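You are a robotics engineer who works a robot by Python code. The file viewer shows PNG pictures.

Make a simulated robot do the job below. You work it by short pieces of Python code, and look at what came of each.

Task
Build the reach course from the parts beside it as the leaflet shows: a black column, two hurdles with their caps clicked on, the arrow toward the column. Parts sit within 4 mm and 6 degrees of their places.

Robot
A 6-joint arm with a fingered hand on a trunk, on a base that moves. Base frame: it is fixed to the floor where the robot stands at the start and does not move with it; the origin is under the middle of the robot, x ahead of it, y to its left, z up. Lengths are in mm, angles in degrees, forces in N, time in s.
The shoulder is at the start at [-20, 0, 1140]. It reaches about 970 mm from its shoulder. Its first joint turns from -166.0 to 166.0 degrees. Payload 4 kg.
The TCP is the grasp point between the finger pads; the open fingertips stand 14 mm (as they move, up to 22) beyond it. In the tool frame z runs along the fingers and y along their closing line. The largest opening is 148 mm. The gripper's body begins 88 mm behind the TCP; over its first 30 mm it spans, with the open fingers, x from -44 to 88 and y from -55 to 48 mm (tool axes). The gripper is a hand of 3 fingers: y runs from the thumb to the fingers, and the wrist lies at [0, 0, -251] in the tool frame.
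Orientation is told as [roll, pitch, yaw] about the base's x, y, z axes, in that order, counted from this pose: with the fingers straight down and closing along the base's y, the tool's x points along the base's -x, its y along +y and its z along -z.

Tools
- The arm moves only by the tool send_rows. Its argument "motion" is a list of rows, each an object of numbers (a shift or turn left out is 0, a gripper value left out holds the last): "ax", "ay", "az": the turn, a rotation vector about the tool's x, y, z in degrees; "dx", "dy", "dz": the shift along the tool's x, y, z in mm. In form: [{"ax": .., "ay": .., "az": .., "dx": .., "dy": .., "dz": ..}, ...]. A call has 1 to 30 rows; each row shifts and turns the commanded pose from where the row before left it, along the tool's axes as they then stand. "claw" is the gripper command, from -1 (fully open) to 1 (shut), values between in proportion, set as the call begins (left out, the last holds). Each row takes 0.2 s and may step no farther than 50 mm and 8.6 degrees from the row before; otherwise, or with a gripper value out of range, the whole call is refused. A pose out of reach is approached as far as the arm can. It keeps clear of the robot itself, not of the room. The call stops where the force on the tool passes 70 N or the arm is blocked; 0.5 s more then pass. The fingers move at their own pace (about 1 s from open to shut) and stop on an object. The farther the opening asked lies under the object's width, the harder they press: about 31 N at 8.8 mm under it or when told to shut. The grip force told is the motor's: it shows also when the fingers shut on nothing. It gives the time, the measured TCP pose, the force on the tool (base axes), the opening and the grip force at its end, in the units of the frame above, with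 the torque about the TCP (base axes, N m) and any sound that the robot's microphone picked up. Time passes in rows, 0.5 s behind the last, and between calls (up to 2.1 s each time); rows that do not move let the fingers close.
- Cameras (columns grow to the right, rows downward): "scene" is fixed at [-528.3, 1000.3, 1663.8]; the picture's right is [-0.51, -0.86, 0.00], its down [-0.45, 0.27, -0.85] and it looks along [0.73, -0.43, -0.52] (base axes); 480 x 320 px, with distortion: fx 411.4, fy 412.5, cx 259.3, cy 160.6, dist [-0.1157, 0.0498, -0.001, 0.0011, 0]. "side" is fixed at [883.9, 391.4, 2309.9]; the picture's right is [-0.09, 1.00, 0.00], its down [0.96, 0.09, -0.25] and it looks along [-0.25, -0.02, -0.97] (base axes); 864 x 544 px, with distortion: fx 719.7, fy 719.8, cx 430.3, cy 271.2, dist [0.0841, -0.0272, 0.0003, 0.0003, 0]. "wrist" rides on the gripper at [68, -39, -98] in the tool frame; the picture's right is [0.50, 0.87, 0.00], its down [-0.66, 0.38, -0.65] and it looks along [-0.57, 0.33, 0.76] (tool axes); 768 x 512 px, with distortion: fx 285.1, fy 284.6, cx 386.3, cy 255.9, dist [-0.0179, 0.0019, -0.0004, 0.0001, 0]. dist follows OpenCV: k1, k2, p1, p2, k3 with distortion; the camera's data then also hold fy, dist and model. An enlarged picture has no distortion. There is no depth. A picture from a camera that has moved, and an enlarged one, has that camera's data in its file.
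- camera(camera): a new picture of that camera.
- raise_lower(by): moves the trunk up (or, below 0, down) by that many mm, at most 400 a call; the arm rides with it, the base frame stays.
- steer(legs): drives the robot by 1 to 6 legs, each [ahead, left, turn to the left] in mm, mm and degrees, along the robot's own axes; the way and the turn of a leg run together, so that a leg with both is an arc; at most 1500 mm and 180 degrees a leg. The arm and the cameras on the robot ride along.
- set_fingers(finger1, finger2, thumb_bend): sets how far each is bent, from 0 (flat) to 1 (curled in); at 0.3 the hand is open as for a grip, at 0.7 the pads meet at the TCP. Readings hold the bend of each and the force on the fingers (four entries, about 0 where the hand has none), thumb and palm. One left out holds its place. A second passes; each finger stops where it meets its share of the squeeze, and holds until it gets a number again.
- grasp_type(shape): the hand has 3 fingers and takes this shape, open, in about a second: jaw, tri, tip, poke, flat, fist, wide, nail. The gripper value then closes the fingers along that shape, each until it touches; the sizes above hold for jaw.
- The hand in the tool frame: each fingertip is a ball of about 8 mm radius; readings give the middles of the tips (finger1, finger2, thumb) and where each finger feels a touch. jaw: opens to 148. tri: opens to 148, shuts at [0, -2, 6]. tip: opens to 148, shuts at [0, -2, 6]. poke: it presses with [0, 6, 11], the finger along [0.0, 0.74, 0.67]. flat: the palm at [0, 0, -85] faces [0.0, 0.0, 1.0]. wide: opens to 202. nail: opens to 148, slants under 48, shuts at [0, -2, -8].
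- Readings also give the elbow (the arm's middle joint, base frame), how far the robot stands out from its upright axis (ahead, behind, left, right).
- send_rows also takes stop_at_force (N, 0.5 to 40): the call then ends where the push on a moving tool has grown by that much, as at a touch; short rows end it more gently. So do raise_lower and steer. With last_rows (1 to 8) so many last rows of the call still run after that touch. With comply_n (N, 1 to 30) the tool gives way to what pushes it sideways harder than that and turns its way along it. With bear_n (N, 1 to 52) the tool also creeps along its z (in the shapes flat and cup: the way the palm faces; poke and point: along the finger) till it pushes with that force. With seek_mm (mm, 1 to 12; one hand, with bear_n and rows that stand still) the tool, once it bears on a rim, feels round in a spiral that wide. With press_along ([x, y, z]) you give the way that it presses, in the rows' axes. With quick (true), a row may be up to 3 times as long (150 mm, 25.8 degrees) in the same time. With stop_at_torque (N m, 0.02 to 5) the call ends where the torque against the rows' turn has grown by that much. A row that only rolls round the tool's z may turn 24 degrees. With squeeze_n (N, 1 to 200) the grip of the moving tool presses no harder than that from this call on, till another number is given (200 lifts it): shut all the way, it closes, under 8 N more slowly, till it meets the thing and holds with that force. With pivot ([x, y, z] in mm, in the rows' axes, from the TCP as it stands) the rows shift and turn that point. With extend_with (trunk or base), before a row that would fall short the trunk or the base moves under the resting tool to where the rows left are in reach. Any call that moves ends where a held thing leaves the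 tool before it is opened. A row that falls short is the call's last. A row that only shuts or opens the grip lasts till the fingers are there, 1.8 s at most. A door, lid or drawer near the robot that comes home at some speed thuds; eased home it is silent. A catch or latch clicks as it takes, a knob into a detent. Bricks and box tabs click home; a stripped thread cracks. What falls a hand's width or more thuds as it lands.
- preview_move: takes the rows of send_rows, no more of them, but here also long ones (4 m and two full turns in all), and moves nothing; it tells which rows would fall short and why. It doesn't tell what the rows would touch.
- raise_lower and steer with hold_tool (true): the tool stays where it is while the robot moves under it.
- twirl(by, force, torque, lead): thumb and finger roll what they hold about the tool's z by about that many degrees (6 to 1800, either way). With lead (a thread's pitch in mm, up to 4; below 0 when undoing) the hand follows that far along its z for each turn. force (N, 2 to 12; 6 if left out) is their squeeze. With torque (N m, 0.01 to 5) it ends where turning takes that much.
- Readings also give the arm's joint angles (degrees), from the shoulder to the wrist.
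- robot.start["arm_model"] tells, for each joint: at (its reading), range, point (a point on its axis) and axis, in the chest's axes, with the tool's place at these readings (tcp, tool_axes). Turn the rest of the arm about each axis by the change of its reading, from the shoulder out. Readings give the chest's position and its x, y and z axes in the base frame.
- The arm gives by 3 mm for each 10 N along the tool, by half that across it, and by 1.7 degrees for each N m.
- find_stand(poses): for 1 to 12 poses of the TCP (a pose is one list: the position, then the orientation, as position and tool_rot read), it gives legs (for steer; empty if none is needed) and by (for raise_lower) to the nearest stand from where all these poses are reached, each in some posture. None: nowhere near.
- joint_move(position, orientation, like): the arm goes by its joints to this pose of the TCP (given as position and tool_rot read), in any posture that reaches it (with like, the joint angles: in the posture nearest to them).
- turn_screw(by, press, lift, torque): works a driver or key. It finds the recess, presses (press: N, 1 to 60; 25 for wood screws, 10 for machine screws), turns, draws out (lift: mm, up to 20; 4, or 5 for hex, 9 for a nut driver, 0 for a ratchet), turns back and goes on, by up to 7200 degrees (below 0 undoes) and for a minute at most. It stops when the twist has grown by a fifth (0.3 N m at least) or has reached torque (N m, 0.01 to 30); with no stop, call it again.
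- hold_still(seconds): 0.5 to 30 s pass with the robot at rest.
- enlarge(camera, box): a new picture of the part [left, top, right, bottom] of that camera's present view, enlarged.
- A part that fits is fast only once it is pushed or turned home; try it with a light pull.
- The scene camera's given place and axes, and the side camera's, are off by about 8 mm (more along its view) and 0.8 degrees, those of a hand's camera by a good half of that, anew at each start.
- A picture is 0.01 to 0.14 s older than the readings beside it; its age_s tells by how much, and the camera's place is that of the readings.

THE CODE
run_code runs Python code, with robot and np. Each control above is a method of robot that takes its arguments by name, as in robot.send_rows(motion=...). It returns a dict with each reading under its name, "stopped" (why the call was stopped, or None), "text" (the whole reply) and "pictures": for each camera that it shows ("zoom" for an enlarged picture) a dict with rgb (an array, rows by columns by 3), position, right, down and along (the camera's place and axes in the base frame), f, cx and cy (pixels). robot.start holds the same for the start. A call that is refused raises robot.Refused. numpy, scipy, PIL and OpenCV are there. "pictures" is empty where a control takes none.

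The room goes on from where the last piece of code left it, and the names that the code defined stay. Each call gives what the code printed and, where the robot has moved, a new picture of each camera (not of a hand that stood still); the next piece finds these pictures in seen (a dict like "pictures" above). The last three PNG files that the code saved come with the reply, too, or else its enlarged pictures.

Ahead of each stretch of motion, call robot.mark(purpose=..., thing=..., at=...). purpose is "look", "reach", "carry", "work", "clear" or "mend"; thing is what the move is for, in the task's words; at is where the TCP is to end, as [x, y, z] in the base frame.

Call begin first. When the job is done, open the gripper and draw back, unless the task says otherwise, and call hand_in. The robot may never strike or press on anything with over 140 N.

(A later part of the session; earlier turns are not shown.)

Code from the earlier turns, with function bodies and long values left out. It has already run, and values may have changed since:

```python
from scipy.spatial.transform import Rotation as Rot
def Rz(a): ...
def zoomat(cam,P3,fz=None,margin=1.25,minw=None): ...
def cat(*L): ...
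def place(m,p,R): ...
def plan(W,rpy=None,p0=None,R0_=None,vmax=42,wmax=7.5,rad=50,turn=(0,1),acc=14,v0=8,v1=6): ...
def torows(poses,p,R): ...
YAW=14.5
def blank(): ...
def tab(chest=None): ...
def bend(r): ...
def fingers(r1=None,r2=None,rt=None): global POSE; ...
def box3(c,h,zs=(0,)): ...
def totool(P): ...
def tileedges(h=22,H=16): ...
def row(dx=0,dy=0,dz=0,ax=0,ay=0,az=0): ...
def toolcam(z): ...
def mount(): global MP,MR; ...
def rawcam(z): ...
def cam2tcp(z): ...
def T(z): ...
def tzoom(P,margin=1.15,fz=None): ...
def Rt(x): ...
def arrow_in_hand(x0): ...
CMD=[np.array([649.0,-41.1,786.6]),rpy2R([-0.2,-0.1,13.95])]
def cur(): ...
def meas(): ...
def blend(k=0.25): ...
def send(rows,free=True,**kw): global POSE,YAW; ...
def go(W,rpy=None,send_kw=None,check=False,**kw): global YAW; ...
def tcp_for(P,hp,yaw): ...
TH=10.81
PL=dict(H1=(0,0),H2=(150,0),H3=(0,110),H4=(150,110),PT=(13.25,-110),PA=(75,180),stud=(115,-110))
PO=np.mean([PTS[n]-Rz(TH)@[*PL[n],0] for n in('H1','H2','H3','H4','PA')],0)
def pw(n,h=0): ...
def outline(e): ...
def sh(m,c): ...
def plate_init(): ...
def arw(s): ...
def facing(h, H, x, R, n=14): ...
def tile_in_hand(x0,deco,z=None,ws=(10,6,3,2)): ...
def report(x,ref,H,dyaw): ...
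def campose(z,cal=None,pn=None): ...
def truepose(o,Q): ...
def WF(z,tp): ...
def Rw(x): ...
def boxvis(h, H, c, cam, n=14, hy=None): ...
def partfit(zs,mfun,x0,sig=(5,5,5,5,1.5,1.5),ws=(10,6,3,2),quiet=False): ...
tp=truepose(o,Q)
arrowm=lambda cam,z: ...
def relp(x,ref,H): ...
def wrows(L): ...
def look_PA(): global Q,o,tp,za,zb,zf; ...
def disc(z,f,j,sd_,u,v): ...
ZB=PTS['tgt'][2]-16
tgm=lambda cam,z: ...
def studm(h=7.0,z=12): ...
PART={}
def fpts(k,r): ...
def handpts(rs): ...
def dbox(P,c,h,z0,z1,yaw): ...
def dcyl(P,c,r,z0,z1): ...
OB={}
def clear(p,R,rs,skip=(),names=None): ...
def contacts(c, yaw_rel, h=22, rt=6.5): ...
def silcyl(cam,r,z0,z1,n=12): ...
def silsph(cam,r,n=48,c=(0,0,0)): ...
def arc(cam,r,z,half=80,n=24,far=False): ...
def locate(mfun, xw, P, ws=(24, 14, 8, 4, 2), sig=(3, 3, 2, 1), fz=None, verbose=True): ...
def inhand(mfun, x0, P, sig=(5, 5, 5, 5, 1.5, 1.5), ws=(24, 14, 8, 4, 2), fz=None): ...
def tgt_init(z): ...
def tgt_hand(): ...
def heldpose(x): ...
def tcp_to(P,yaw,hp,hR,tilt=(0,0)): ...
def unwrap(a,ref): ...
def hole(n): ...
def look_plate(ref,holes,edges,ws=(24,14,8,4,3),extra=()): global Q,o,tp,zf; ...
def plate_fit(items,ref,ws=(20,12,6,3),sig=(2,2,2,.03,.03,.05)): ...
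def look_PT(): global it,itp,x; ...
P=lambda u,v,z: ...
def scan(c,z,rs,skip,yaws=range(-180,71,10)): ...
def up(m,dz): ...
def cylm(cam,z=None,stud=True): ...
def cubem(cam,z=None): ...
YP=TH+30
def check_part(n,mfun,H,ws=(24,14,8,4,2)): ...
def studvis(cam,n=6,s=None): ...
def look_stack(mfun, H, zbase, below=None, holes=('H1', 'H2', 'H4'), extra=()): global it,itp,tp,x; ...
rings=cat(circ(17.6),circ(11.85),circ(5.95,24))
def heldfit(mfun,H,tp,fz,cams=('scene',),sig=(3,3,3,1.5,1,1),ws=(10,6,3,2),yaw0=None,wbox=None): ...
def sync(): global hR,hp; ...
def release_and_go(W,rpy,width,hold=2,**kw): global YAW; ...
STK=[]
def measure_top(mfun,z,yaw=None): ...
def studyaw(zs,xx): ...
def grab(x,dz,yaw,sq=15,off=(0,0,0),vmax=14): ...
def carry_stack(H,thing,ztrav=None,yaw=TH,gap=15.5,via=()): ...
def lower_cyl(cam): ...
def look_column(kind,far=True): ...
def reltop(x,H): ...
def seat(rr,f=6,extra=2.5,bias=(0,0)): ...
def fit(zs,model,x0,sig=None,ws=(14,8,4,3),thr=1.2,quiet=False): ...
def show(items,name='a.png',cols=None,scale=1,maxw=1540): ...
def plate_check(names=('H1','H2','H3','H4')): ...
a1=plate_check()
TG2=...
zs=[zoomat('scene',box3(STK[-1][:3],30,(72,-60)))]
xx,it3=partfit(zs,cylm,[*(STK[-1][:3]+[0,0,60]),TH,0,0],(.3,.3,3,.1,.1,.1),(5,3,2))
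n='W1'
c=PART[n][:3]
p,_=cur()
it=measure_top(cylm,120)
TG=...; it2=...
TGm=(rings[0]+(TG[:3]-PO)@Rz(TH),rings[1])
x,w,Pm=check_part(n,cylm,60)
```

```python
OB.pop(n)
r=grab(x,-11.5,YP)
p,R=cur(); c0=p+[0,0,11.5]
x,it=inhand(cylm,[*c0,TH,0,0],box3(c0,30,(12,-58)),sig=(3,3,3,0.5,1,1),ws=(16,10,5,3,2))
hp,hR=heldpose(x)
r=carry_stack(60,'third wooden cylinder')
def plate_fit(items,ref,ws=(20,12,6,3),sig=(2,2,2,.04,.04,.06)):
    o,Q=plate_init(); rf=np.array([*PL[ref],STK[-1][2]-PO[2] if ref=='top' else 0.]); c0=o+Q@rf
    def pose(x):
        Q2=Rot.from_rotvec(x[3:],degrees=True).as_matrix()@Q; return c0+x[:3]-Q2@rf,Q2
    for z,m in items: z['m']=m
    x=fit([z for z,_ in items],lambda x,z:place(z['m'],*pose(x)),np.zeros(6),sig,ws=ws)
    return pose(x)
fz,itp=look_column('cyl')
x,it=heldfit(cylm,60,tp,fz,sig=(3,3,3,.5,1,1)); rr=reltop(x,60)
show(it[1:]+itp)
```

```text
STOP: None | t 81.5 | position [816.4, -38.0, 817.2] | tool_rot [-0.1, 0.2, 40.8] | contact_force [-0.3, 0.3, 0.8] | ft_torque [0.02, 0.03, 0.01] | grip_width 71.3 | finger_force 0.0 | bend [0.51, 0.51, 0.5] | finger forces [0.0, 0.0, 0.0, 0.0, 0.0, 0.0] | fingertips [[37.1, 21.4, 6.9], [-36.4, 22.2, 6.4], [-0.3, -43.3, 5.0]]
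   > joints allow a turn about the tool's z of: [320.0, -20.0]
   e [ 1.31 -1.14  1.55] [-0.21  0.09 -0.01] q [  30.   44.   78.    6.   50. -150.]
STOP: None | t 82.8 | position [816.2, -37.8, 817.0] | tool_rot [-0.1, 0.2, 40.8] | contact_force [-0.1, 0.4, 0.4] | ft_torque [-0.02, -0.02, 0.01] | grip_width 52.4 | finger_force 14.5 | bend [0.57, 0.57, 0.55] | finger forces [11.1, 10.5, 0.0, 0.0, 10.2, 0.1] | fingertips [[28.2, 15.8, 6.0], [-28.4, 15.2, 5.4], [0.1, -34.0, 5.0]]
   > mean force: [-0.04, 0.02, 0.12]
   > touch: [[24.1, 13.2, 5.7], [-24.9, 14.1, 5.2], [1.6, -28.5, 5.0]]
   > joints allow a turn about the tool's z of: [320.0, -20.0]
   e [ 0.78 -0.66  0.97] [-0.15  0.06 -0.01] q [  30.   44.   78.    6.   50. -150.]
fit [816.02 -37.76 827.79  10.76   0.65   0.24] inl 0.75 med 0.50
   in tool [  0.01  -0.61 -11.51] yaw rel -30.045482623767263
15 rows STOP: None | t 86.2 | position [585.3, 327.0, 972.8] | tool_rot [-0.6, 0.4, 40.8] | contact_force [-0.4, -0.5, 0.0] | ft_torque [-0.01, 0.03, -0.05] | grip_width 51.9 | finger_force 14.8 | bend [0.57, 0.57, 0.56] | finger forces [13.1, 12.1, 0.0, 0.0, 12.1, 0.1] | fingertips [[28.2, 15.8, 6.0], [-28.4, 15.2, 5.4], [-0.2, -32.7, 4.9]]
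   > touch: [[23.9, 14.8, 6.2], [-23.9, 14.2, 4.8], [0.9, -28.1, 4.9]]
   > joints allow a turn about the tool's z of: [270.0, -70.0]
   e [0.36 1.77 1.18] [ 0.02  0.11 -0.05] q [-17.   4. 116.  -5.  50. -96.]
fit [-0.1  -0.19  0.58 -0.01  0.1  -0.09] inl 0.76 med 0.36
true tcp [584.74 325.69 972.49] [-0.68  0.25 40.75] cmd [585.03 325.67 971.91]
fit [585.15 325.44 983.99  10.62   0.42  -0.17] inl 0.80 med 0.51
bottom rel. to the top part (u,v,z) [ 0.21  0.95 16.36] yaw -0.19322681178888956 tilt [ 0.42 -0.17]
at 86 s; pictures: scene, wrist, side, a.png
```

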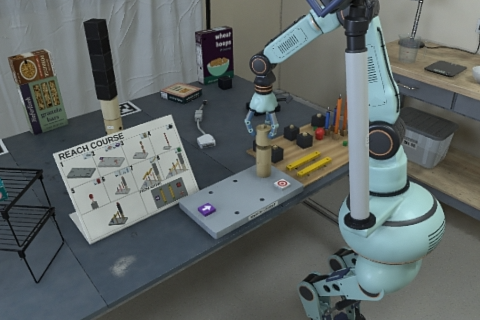

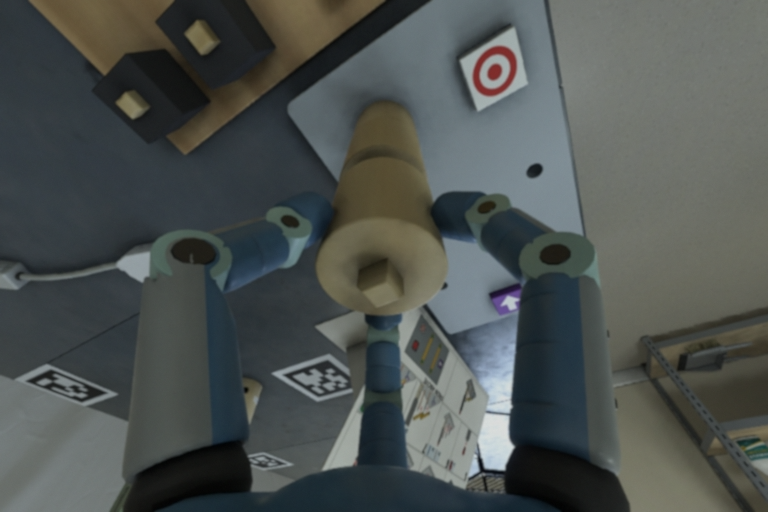

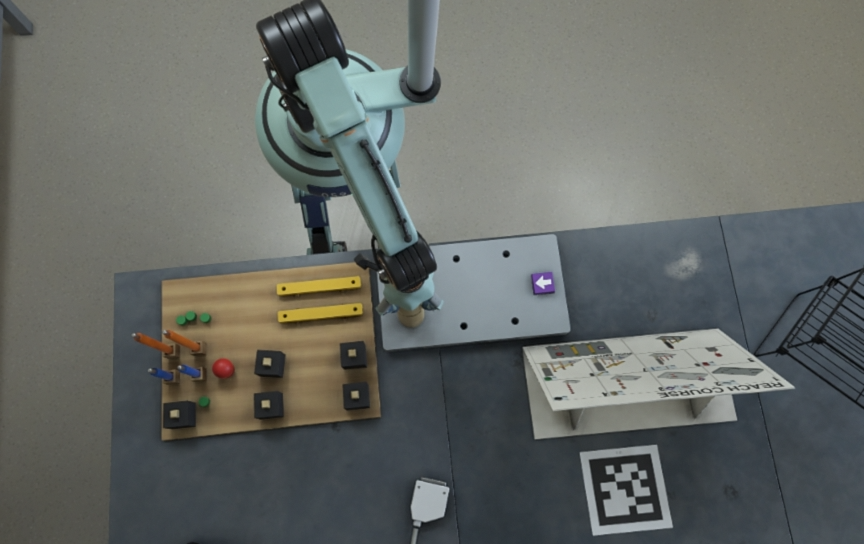

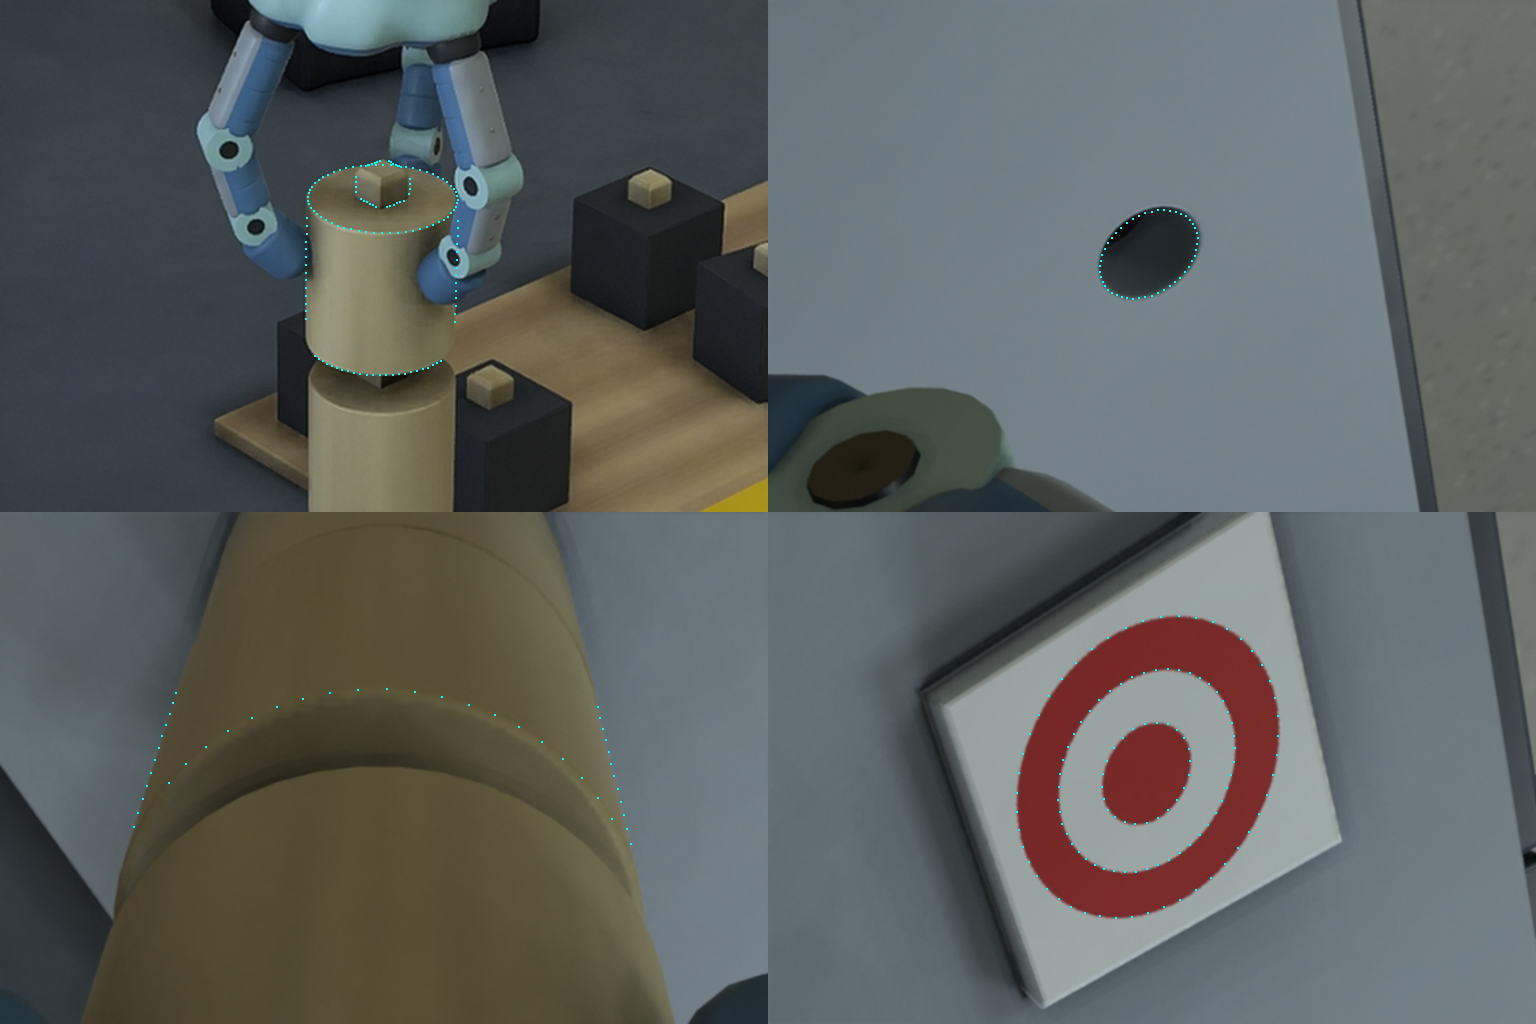

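```python
sync(); r0=rr.copy()
r=seat(rr,7,4)
CMD[0]=tp[0]+Rz(TH)@(-r0); 
fz,itp=look_column('cyl'); x,it=heldfit(cylm,60,tp,fz,sig=(3,3,3,.5,1,1)); rr=reltop(x,60)
blank()
for n_,sk in(('K4',['K4']),('K5',['K4','K5']),('K2',['K4','K5','K2']),('K3',['K4','K5','K2','K3']),('K1',['K1','K2','K3'])):
    print(n_,end=' '); scan(PART[n_],ZB+40,[43]*3,sk,[PART[n_][3]+k for k in range(-180,61,30)])
```

```text
STOP: stopped in row 8: the force on the tool changed by as much as was asked; the commanded pose now lies on the row's line, as far along as the tool got | t 88.5 | position [584.8, 323.4, 956.9] | tool_rot [-0.5, 0.4, 40.8] | contact_force [-0.7, -0.6, 0.6] | ft_torque [-0.05, 0.07, 0.02] | grip_width 52.1 | finger_force 15.2 | bend [0.57, 0.57, 0.56] | finger forces [14.0, 13.2, 0.1, 0.1, 13.0, 0.0] | fingertips [[28.2, 15.8, 6.0], [-27.5, 15.6, 4.9], [-0.2, -32.7, 4.9]]
   > touch: [[24.3, 14.3, 6.2], [-23.7, 14.0, 3.5], [0.1, -28.0, 4.9]]
   > joints allow a turn about the tool's z of: [270.0, -70.0]
   > stopped in row 8: the force on the tool changed by as much as was asked; the commanded pose now lies on the row's line, as far along as the tool got
   e [ 0.09 -1.31  4.77] [ 0.09  0.15 -0.04] q [-17.   6. 118.  -5.  47. -96.]
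fit [-0.02  0.4  -0.21 -0.06  0.06  0.03] inl 0.77 med 0.32
true tcp [584.89 324.41 955.93] [-0.56  0.34 40.83] cmd [584.71 324.71 956.13]
fit [584.99 324.   967.83  10.64   0.56  -0.23] inl 0.72 med 0.52
bottom rel. to the top part (u,v,z) [-0.12 -0.31  0.2 ] yaw -0.16837719724282962 tilt [ 0.56 -0.23]
K4 -168:1K5 -138:-7K5 -108:1K5 -78:29K5 -48:1K5 -18:-7K5 11:1K5 41:29K5 71:7K5
K5 -169:114K2 -139:95K3 -109:87K3 -79:95K3 -49:115K2 -19:96K3 10:87K3 40:96K3 70:95K3
K2 -178:7K3 -148:-6K3 -118:-3K3 -88:19ball -58:7K3 -28:-6K3 1:-3K3 31:24K3 61:12K3
K3 -169:42ball -139:40ball -109:62ball -79:67ball -49:49ball -19:48ball 10:64ball 40:57b2 70:42ball
K1 -169:9b1 -139:9capD -109:7b2 -79:7b1 -49:-10b2 -19:-3b1 10:-2b1 40:7b1 70:9b1
at 88 s; pictures: scene, wrist, side, a.png
```

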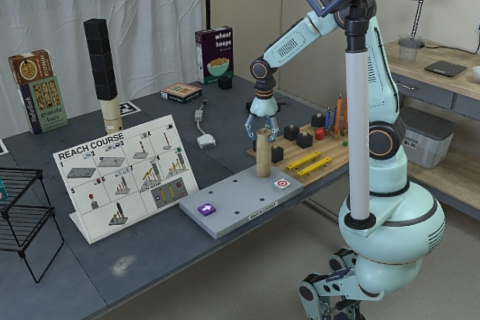

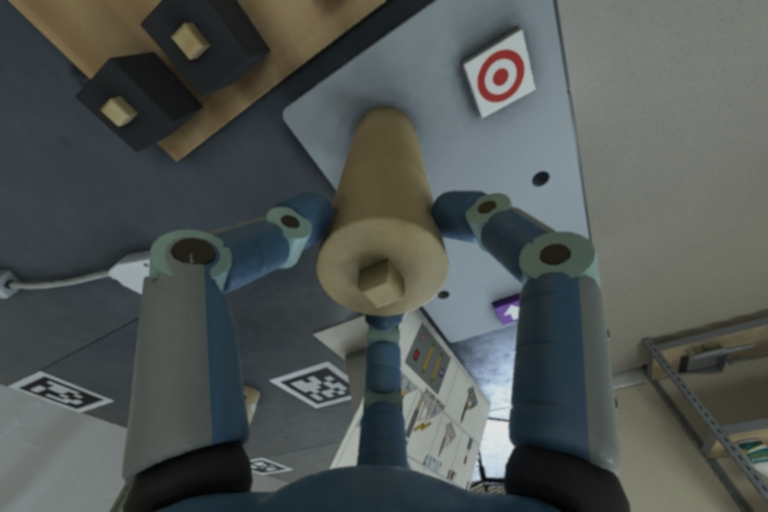

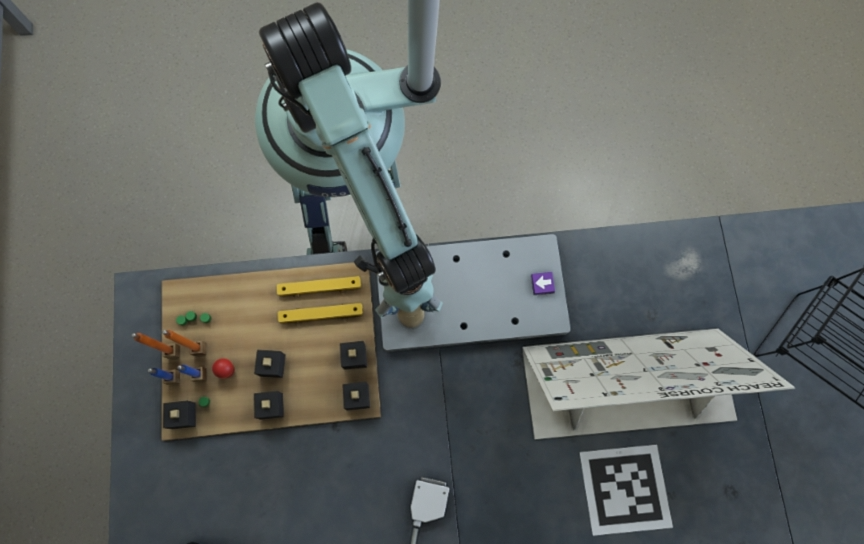

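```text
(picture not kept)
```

```python
CMD[0]=tp[0].copy()
def reach_cube(n,thing,rise=52,hold=2,via=()):
    global x,w,Pm,it
    c=PART[n][:3]; p,_=cur(); yaw=PART[n][3]+30; off=-2.5*Rz(PART[n][3])[:,0]; g=c+off
    robot.mark(purpose='reach',thing=thing,at=[round(g[0]),round(g[1]),round(ZB+40)])
    d=(g-p)[:2]; L=np.linalg.norm(d); d=d/L; zt=p[2]+rise
    W=[p+[0,0,rise],np.r_[p[:2]+d*125,zt]]+list(via)
    if L>200: W+=[[g[0],g[1],900]]
    else: W[-1]=np.r_[g[:2],zt]
    W+=[[g[0],g[1],ZB+50+27]]
    release_and_go(W,[0,0,yaw],76,hold,rad=[14]+[45]*(len(W)-2),v0=6,vmax=46)
    return yaw,off
n='K4'; yaw,off=reach_cube(n,'first black cube')
it=measure_top(cylm,180); studyaw([it[0][0]],STK[-1])
x,w,Pm=check_part(n,cubem,50); show([(w,Pm)]+it[:1])
```

```text
12 rows STOP: None | t 92.2 | position [680.5, 212.0, 845.1] | tool_rot [0.1, 0.1, 40.8] | contact_force [0.1, 0.4, -0.3] | ft_torque [0.02, 0.02, 0.0] | grip_width 75.6 | finger_force 0.0 | bend [0.5, 0.5, 0.5] | finger forces [0.0, 0.0, 0.0, 0.0, 0.0, 0.1] | fingertips [[39.6, 22.7, 6.3], [-40.0, 23.4, 5.8], [0.8, -45.7, 7.0]]
   > joints allow a turn about the tool's z of: [290.0, -50.0]
   e [ 0.19 -0.43  0.81] [ 0.01  0.14 -0.21] q [   3.   23.  113.    1.   35. -120.]
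fit [584.89 324.31 967.95  10.49   0.12  -0.2 ] inl 0.80 med 0.42
top part [ -0.27  -0.47 180.04] yaw -0.3212121019484204
stud yaw [(np.float64(-0.2), np.float64(0.8), np.float64(0.89))]
fit [684.13 212.58 816.65  11.17] inl 0.76 med 0.24
seen - known [ 1.37 -0.33 -0.64] yaw 11.172036836115428
at 92 s; pictures: scene, wrist, side, a.png
```

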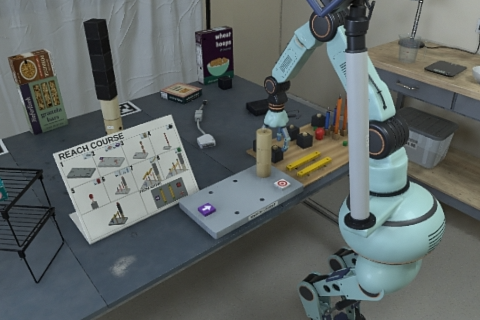

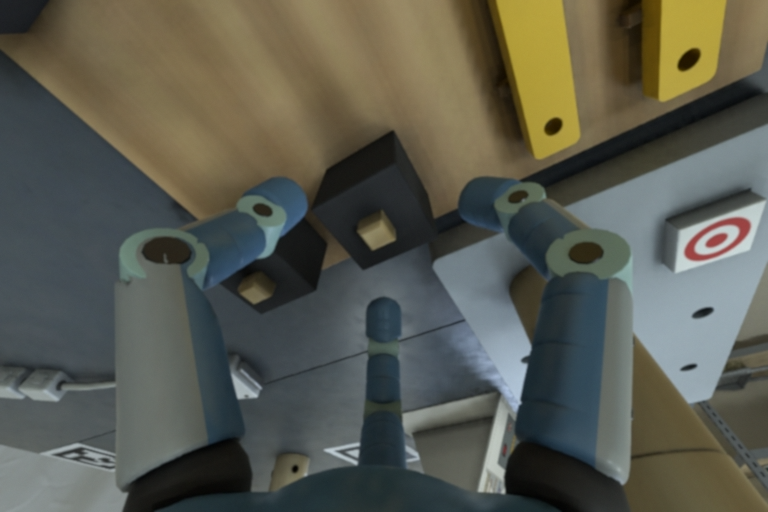

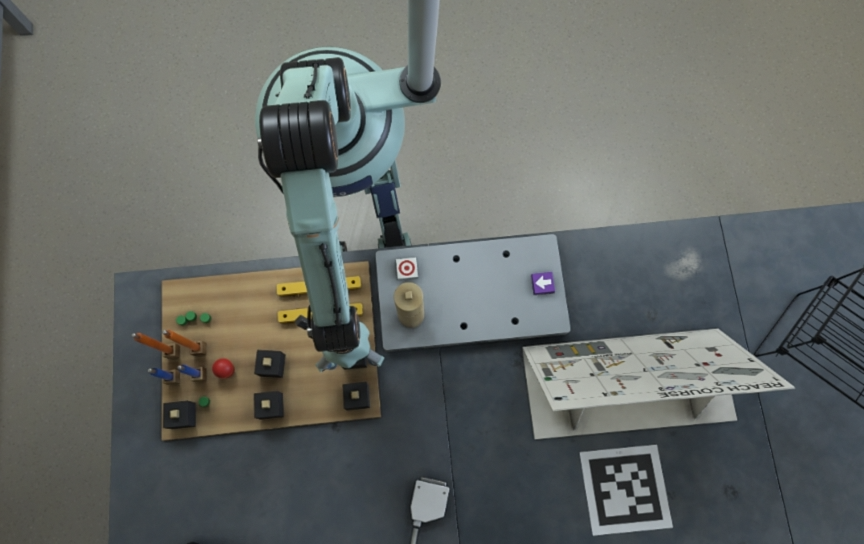

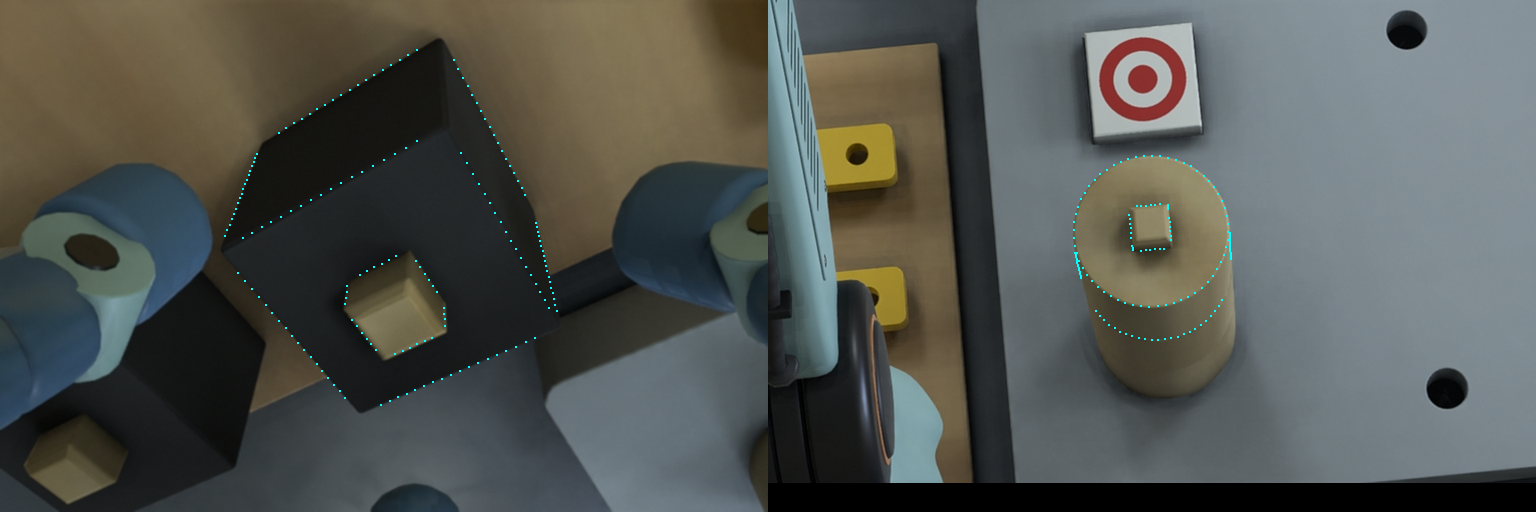

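```python
OB.pop(n)
r=grab(x,-10,x[3]+30,sq=14,off=off)
def cube_in_hand(x):
    p,R=cur(); c0=p-off+[0,0,10]
    x,it=inhand(cubem,[*c0,x[3],0,0],box3(c0,28,(12,-50)),sig=(3,3,3,4,2,2),ws=(30,18,10,5,3,2)); return x,it
x,it=cube_in_hand(x); show(it)
```

```text
STOP: None | t 93.2 | position [683.4, 212.4, 807.0] | tool_rot [0.0, 0.2, 41.5] | contact_force [0.9, 0.2, -0.6] | ft_torque [-0.01, -0.01, 0.01] | grip_width 75.6 | finger_force 0.1 | bend [0.5, 0.5, 0.5] | finger forces [0.0, 0.0, 0.0, 0.0, 0.0, 0.1] | fingertips [[39.6, 22.7, 6.3], [-40.0, 23.4, 5.8], [0.8, -45.7, 7.0]]
   > joints allow a turn about the tool's z of: [290.0, -50.0]
   e [1.72 0.3  0.35] [-0.13  0.15  0.33] q [   3.   28.  112.    1.   30. -120.]
STOP: None | t 94.7 | position [682.9, 211.4, 808.1] | tool_rot [0.1, 0.2, 41.3] | contact_force [0.5, -0.3, 0.9] | ft_torque [0.02, -0.01, 0.0] | grip_width 52.0 | finger_force 14.5 | bend [0.59, 0.55, 0.55] | finger forces [2.6, 3.8, 0.0, 0.0, 3.5, 0.0] | fingertips [[25.1, 14.1, 6.1], [-30.2, 18.0, 6.0], [-0.3, -36.0, 6.1]]
   > mean force: [0.16, -0.02, 0.21]
   > touch: [[18.8, 11.3, 5.7], [-27.6, 13.1, 6.1], [-2.7, -30.3, 6.2]]
   > joints allow a turn about the tool's z of: [290.0, -50.0]
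   e [ 0.79 -0.78  1.36] [-0.02  0.18  0.05] q [   3.   28.  112.    1.   30. -120.]
fit [685.47 213.37 816.49  11.93  -0.59   0.54] inl 0.77 med 0.40
   in tool [-3.27 -1.04 -9.42] yaw rel -29.330777305340145
at 95 s; pictures: scene, wrist, side, a.png
```

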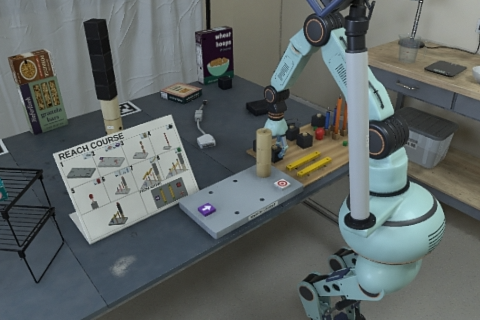

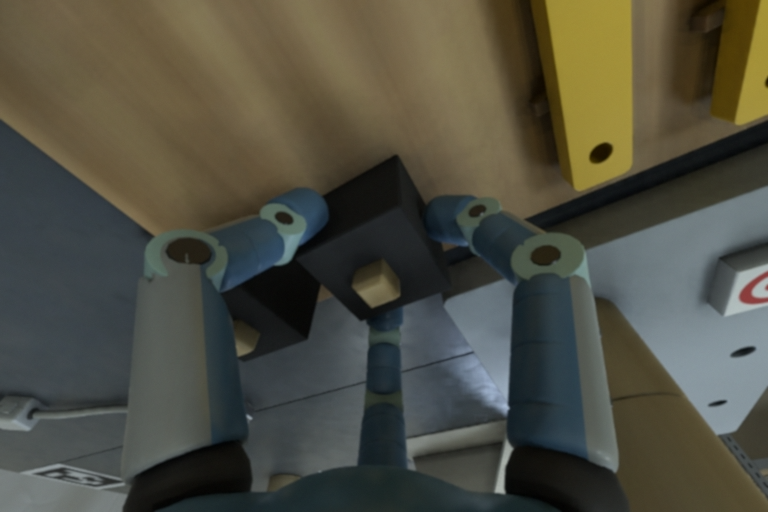

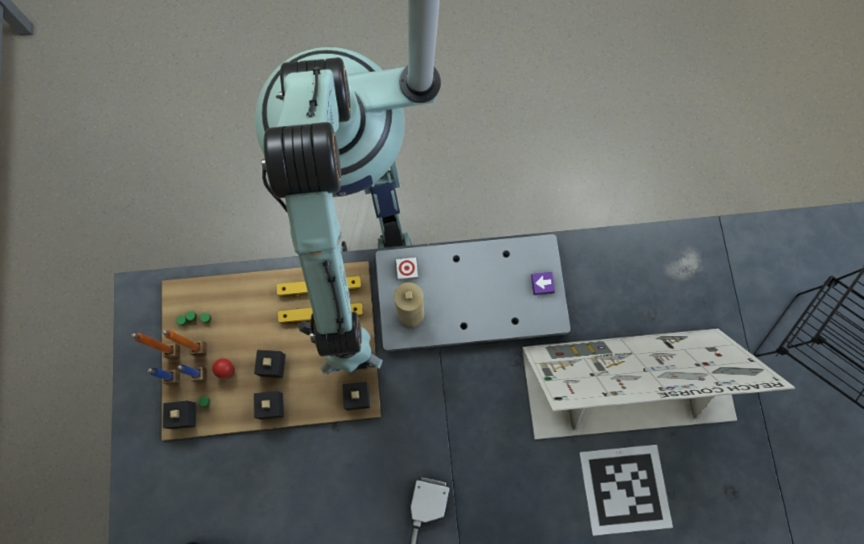

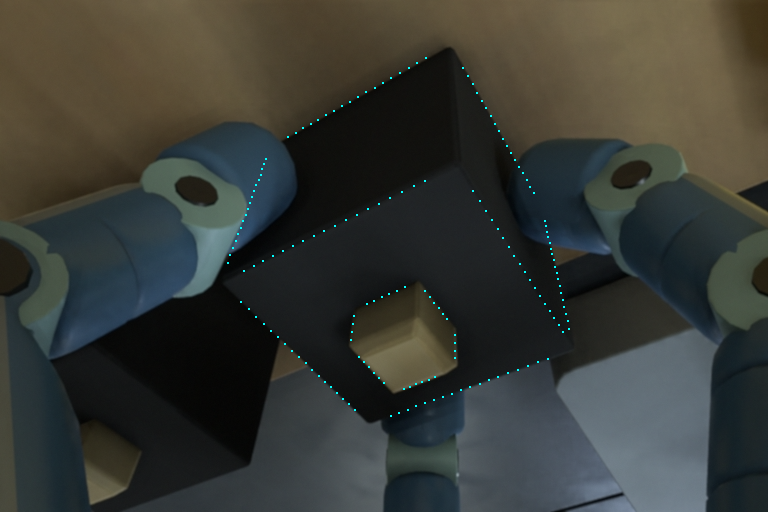

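```python
hp,hR=heldpose(x)
def carry_stack(H,thing,yaw=TH,gap=15.5,via=(),lift=85):
    global YAW
    t=STK[-1]; g,a=tcp_to(np.r_[t[:2],t[2]+H+gap],yaw,hp,hR); a=unwrap(a,YAW); p,_=cur()
    robot.mark(purpose='carry',thing=thing,at=[round(g[0]),round(g[1]),round(g[2]-gap)])
    zt=g[2]+22; d=(g-p)[:2]; d=d/np.linalg.norm(d)
    W=[p+[0,0,lift]]+list(via)+[np.r_[g[:2]-d*100,zt],[g[0],g[1],zt],g]
    rows,poses,y=plan(W,a,turn=(0.25,0.85),rad=[35]+[50]*(len(W)-3)+[18],v0=3,vmax=44); rows=[row()]+rows
    t_=robot.preview_move(motion=rows)['text'].split('\n')[0]; assert 'every row' in t_,t_
    print(len(rows),'rows',end=' '); return send(rows)
r=carry_stack(50,'first black cube')
fz,itp=look_column('cyl')
x,it=heldfit(cubem,50,tp,fz,sig=(3,3,3,3,1.5,1.5),ws=(16,10,6,3,2)); rr=reltop(x,50)
show(it+itp[1:])
```

```text
12 rows STOP: None | t 97.5 | position [580.2, 322.7, 1023.4] | tool_rot [-0.2, -0.7, 40.3] | contact_force [0.4, 0.0, -0.8] | ft_torque [0.0, 0.01, -0.01] | grip_width 51.4 | finger_force 14.2 | bend [0.61, 0.56, 0.55] | finger forces [8.3, 12.6, 0.1, 0.0, 12.4, 0.0] | fingertips [[21.9, 12.9, 5.2], [-29.3, 18.4, 5.5], [0.1, -35.3, 6.0]]
   > touch: [[17.6, 10.0, 4.4], [-27.0, 12.7, 5.9], [-3.4, -30.6, 5.7]]
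   > joints allow a turn about the tool's z of: [270.0, -70.0]
   e [-1.59 -0.39 -0.59] [-0.25 -0.2   0.16] q [-18.  -1. 114.  -4.  56. -97.]
fit [-1.59  0.14 -2.25 -0.09  0.05  0.03] inl 0.71 med 0.53
true tcp [ 580.2   321.91 1021.57] [-0.06 -0.75 40.21] cmd [ 581.39  322.99 1023.85]
fit [ 585.54  322.9  1033.32   10.65   -0.18    1.34] inl 0.66 med 0.26
bottom rel. to the top part (u,v,z) [-0.8  -1.43 15.39] yaw -0.16246399626368735 tilt [-0.18  1.34]
at 98 s; pictures: scene, wrist, side, a.png
```

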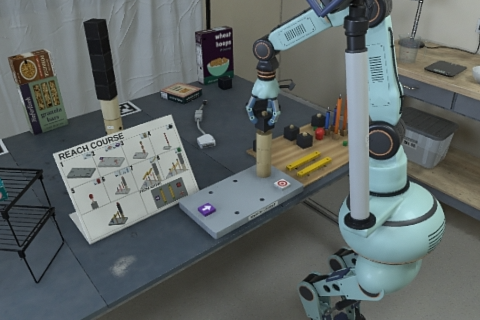

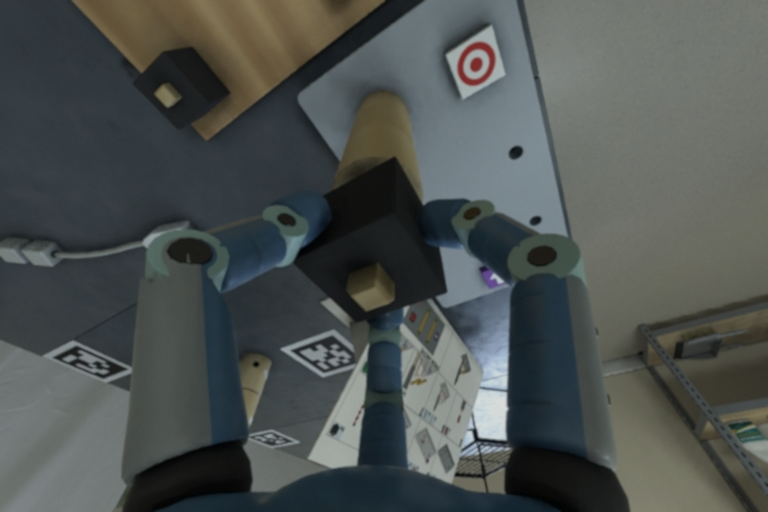

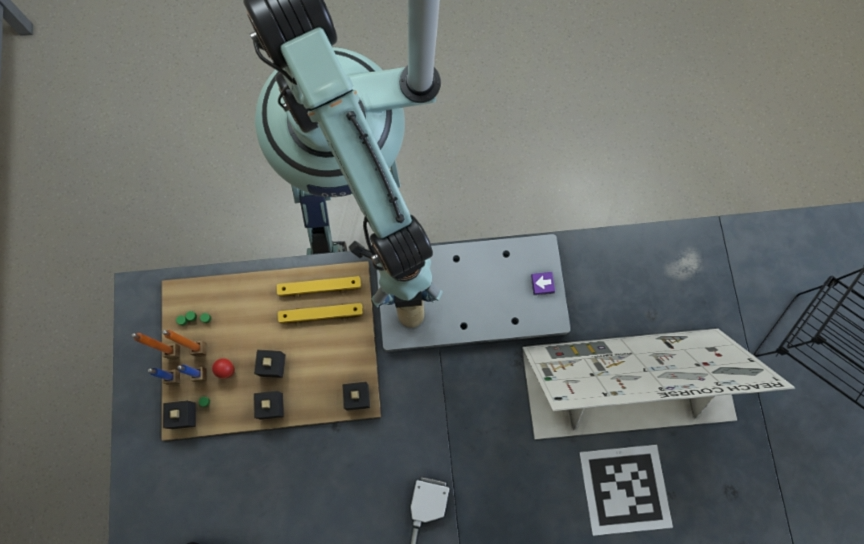

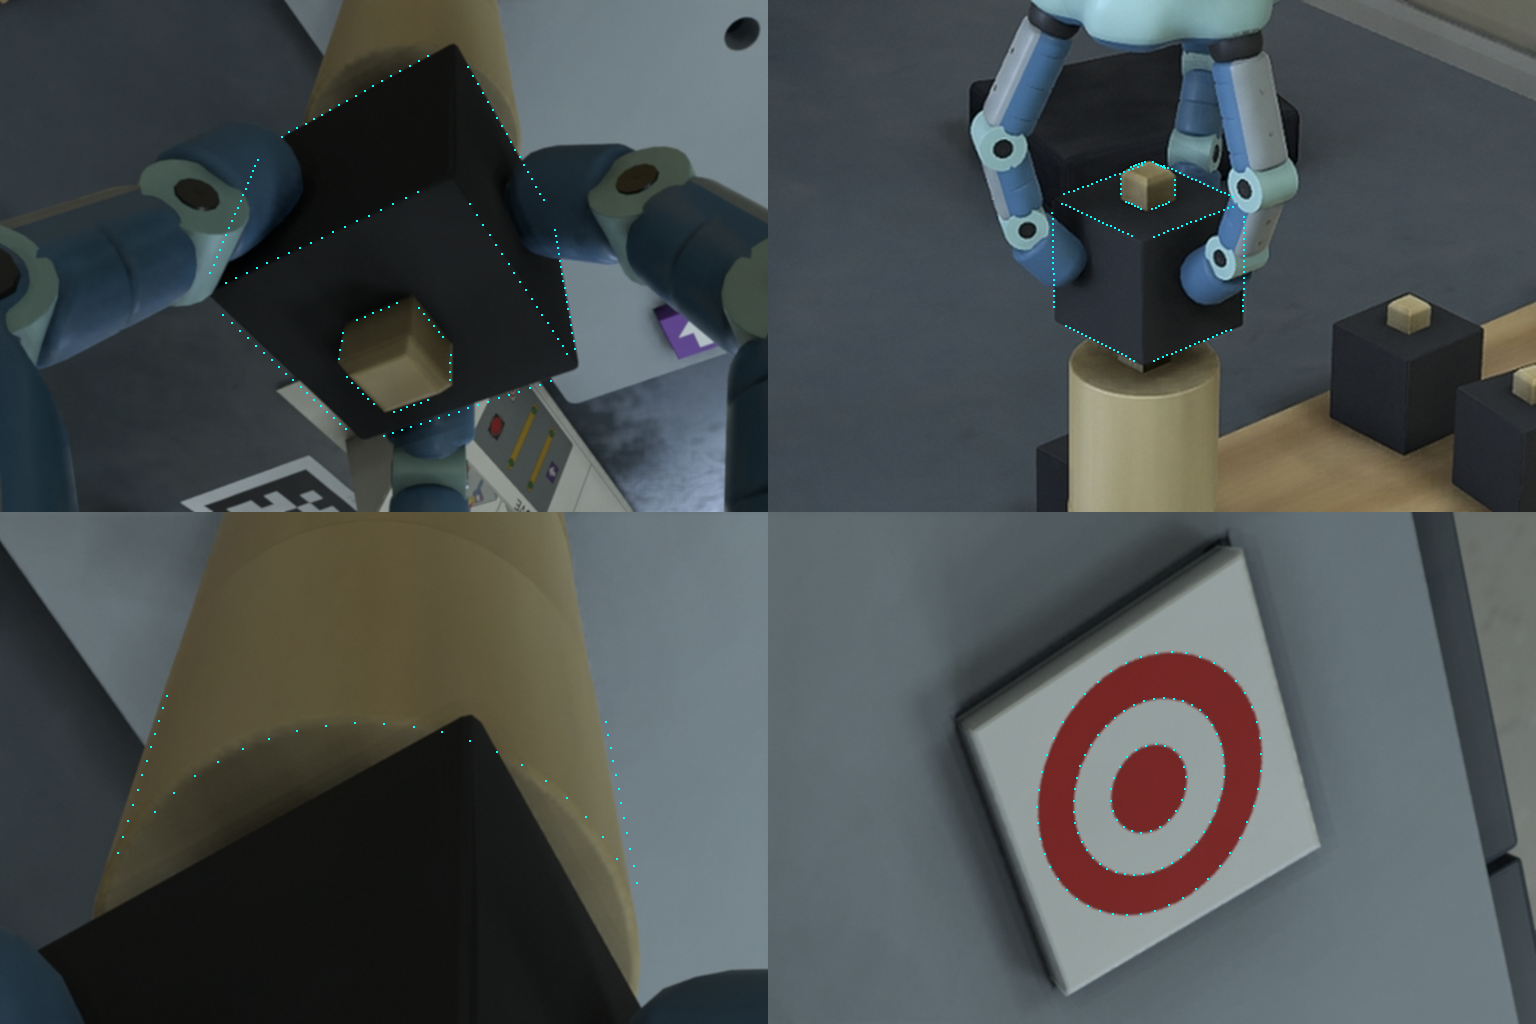

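```python
def lower_cyl(cam): return cat(silcyl(cam,28,-3,-58,30),arc(cam,27.8,-0.3,55,30))
def lower_cube(cam,dy=0):
    c=cam@Rz(dy); m=boxvis(25,50,1.0,c,24)
    # keep the vertical edges and the near top edges
    keep=(abs(m[1][:,2])>0.9)|((m[0][:,2]>-2)&((m[0][:,:2]@c[:2])/np.linalg.norm(c[:2])>8))
    return place((m[0][keep],m[1][keep]),np.zeros(3),Rz(dy))
plate_fit.__defaults__=((20,12,6,3),(2,2,2,.12,.12,.12))
def look_column(kind):
    t=STK[-1]; p,R=cur(); cam=(p+R@MP-t[:3])@Rz(TH); c=(t[:3]-PO)@Rz(TH)
    m=lower_cyl(cam) if kind=='cyl' else lower_cube(cam,t[3]-TH)
    PL['top']=tuple(c[:2])
    return look_plate('top',['H1'],[],ws=(24,16,10,5,3),extra=[(m[0]+c,m[1]),(TGm[0][::2],TGm[1][::2])])
fz,itp=look_column('cyl')
x,it=heldfit(cubem,50,tp,fz,sig=(3,3,3,3,1.5,1.5),ws=(16,10,6,3,2)); rr=reltop(x,50)
show(itp[:2])
```

```text
fit [-2.14 -0.59 -2.18 -0.26  0.25  0.07] inl 0.76 med 0.53
true tcp [ 579.07  322.11 1021.61] [-0.22 -0.95 40.26] cmd [ 581.39  322.99 1023.85]
fit [ 584.39  323.01 1033.68   10.69   -0.15    1.14] inl 0.62 med 0.47
bottom rel. to the top part (u,v,z) [-1.74 -1.13 15.75] yaw -0.12159733229071357 tilt [-0.15  1.14]
at 98 s; pictures: a.png
```

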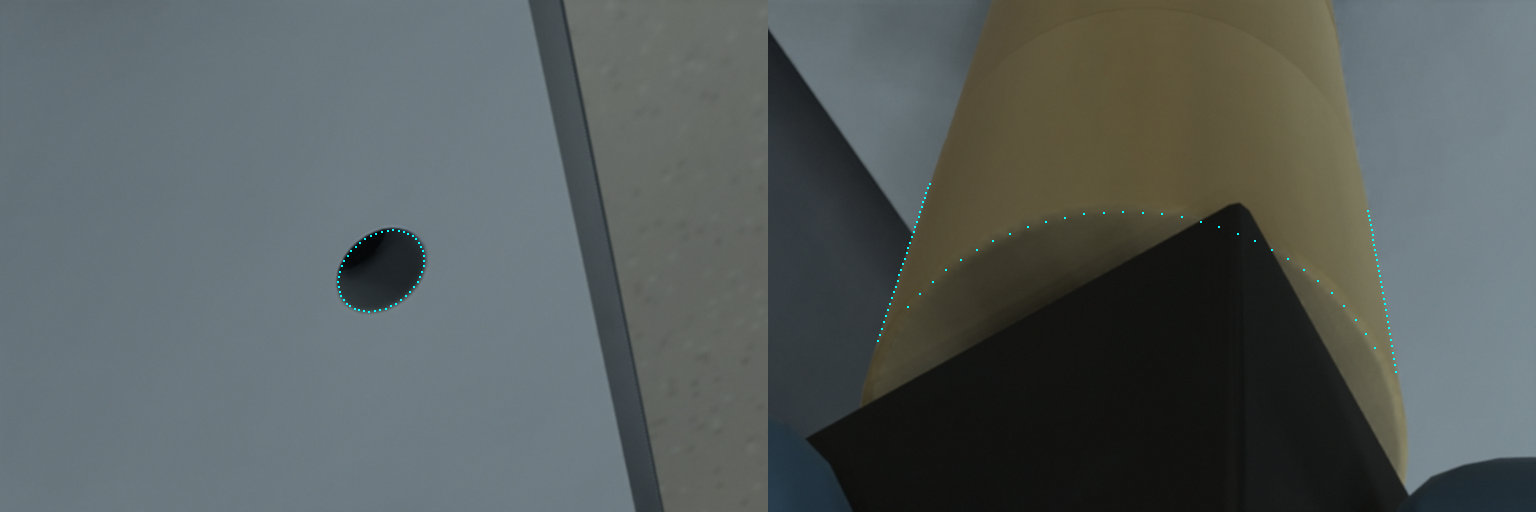

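```python
def seat2(H,target,yaw=TH,f=7,extra=4,z1=13.3,step=2.8,**kw):
    # from the measured pose: level and centre the held part over target, then go down
    global CMD
    hp_=(x[:3]-tp[0])@tp[1]; hR_=tp[1].T@Rw(x[3:]); z0=(x[:3]+Rw(x[3:])@[0,0,-H])[2]-target[2]
    R=Rw([yaw,0,0])@hR_.T; zs=[min(z0,max(z1,z0-2.5))]; n=int(np.ceil((zs[0]+extra)/step)); zs+=list(np.linspace(zs[0],-extra,n+1)[1:])
    poses=[(np.asarray(target)+[0,0,H+z]-R@hp_,R) for z in zs]
    CMD[0]=tp[0].copy(); CMD[1]=tp[1].copy()
    r=send(torows(poses,*tp),stop_at_force=f,**kw)
    CMD[0]=0.5*(np.asarray(target)+[0,0,H]-R@hp_)+0.5*np.array(r['position']); return r
def sync():
    global hp,hR
    hp=(x[:3]-tp[0])@tp[1]; hR=tp[1].T@Rw(x[3:])
def aim():
    t=STK[-1]; a=pw('stud'); return np.r_[t[:2]+np.clip(0.5*(a[:2]-t[:2]),-0.25,0.25),t[2]]
sync(); r=seat2(50,aim())
fz,itp=look_column('cyl'); x,it=heldfit(cubem,50,tp,fz,sig=(3,3,3,3,1.5,1.5),ws=(16,10,6,3,2)); rr=reltop(x,50)
show(it)
```

```text
STOP: stopped in row 8: the force on the tool changed by as much as was asked; the commanded pose now lies on the row's line, as far along as the tool got | t 99.9 | position [581.8, 324.3, 1009.0] | tool_rot [-0.7, -1.8, 40.4] | contact_force [0.1, -0.5, 2.2] | ft_torque [-0.02, -0.02, -0.01] | grip_width 51.3 | finger_force 13.4 | bend [0.61, 0.56, 0.55] | finger forces [7.6, 13.5, 0.0, 0.1, 13.7, 0.0] | fingertips [[21.9, 13.1, 5.0], [-29.7, 17.1, 5.5], [0.1, -35.3, 6.0]]
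   > touch: [[17.2, 10.4, 5.0], [-27.5, 13.0, 6.9], [-2.4, -30.7, 6.7]]
   > joints allow a turn about the tool's z of: [260.0, -70.0]
   > stopped in row 8: the force on the tool changed by as much as was asked; the commanded pose now lies on the row's line, as far along as the tool got
   e [1.9  0.62 7.24] [0.03 0.18 0.01] q [-18.   0. 116.  -4.  53. -96.]
fit [-1.42 -0.35 -1.89  0.11  0.55 -0.23] inl 0.73 med 0.53
true tcp [ 579.38  323.08 1005.4 ] [-0.58 -2.35 40.18] cmd [ 580.85  323.99 1007.38]
fit [ 584.96  324.42 1016.21   10.35    0.08   -0.14] inl 0.46 med 0.81
bottom rel. to the top part (u,v,z) [ 0.22  0.14 -1.74] yaw -0.46177081593396174 tilt [ 0.08 -0.14]
at 100 s; pictures: scene, wrist, side, a.png
```

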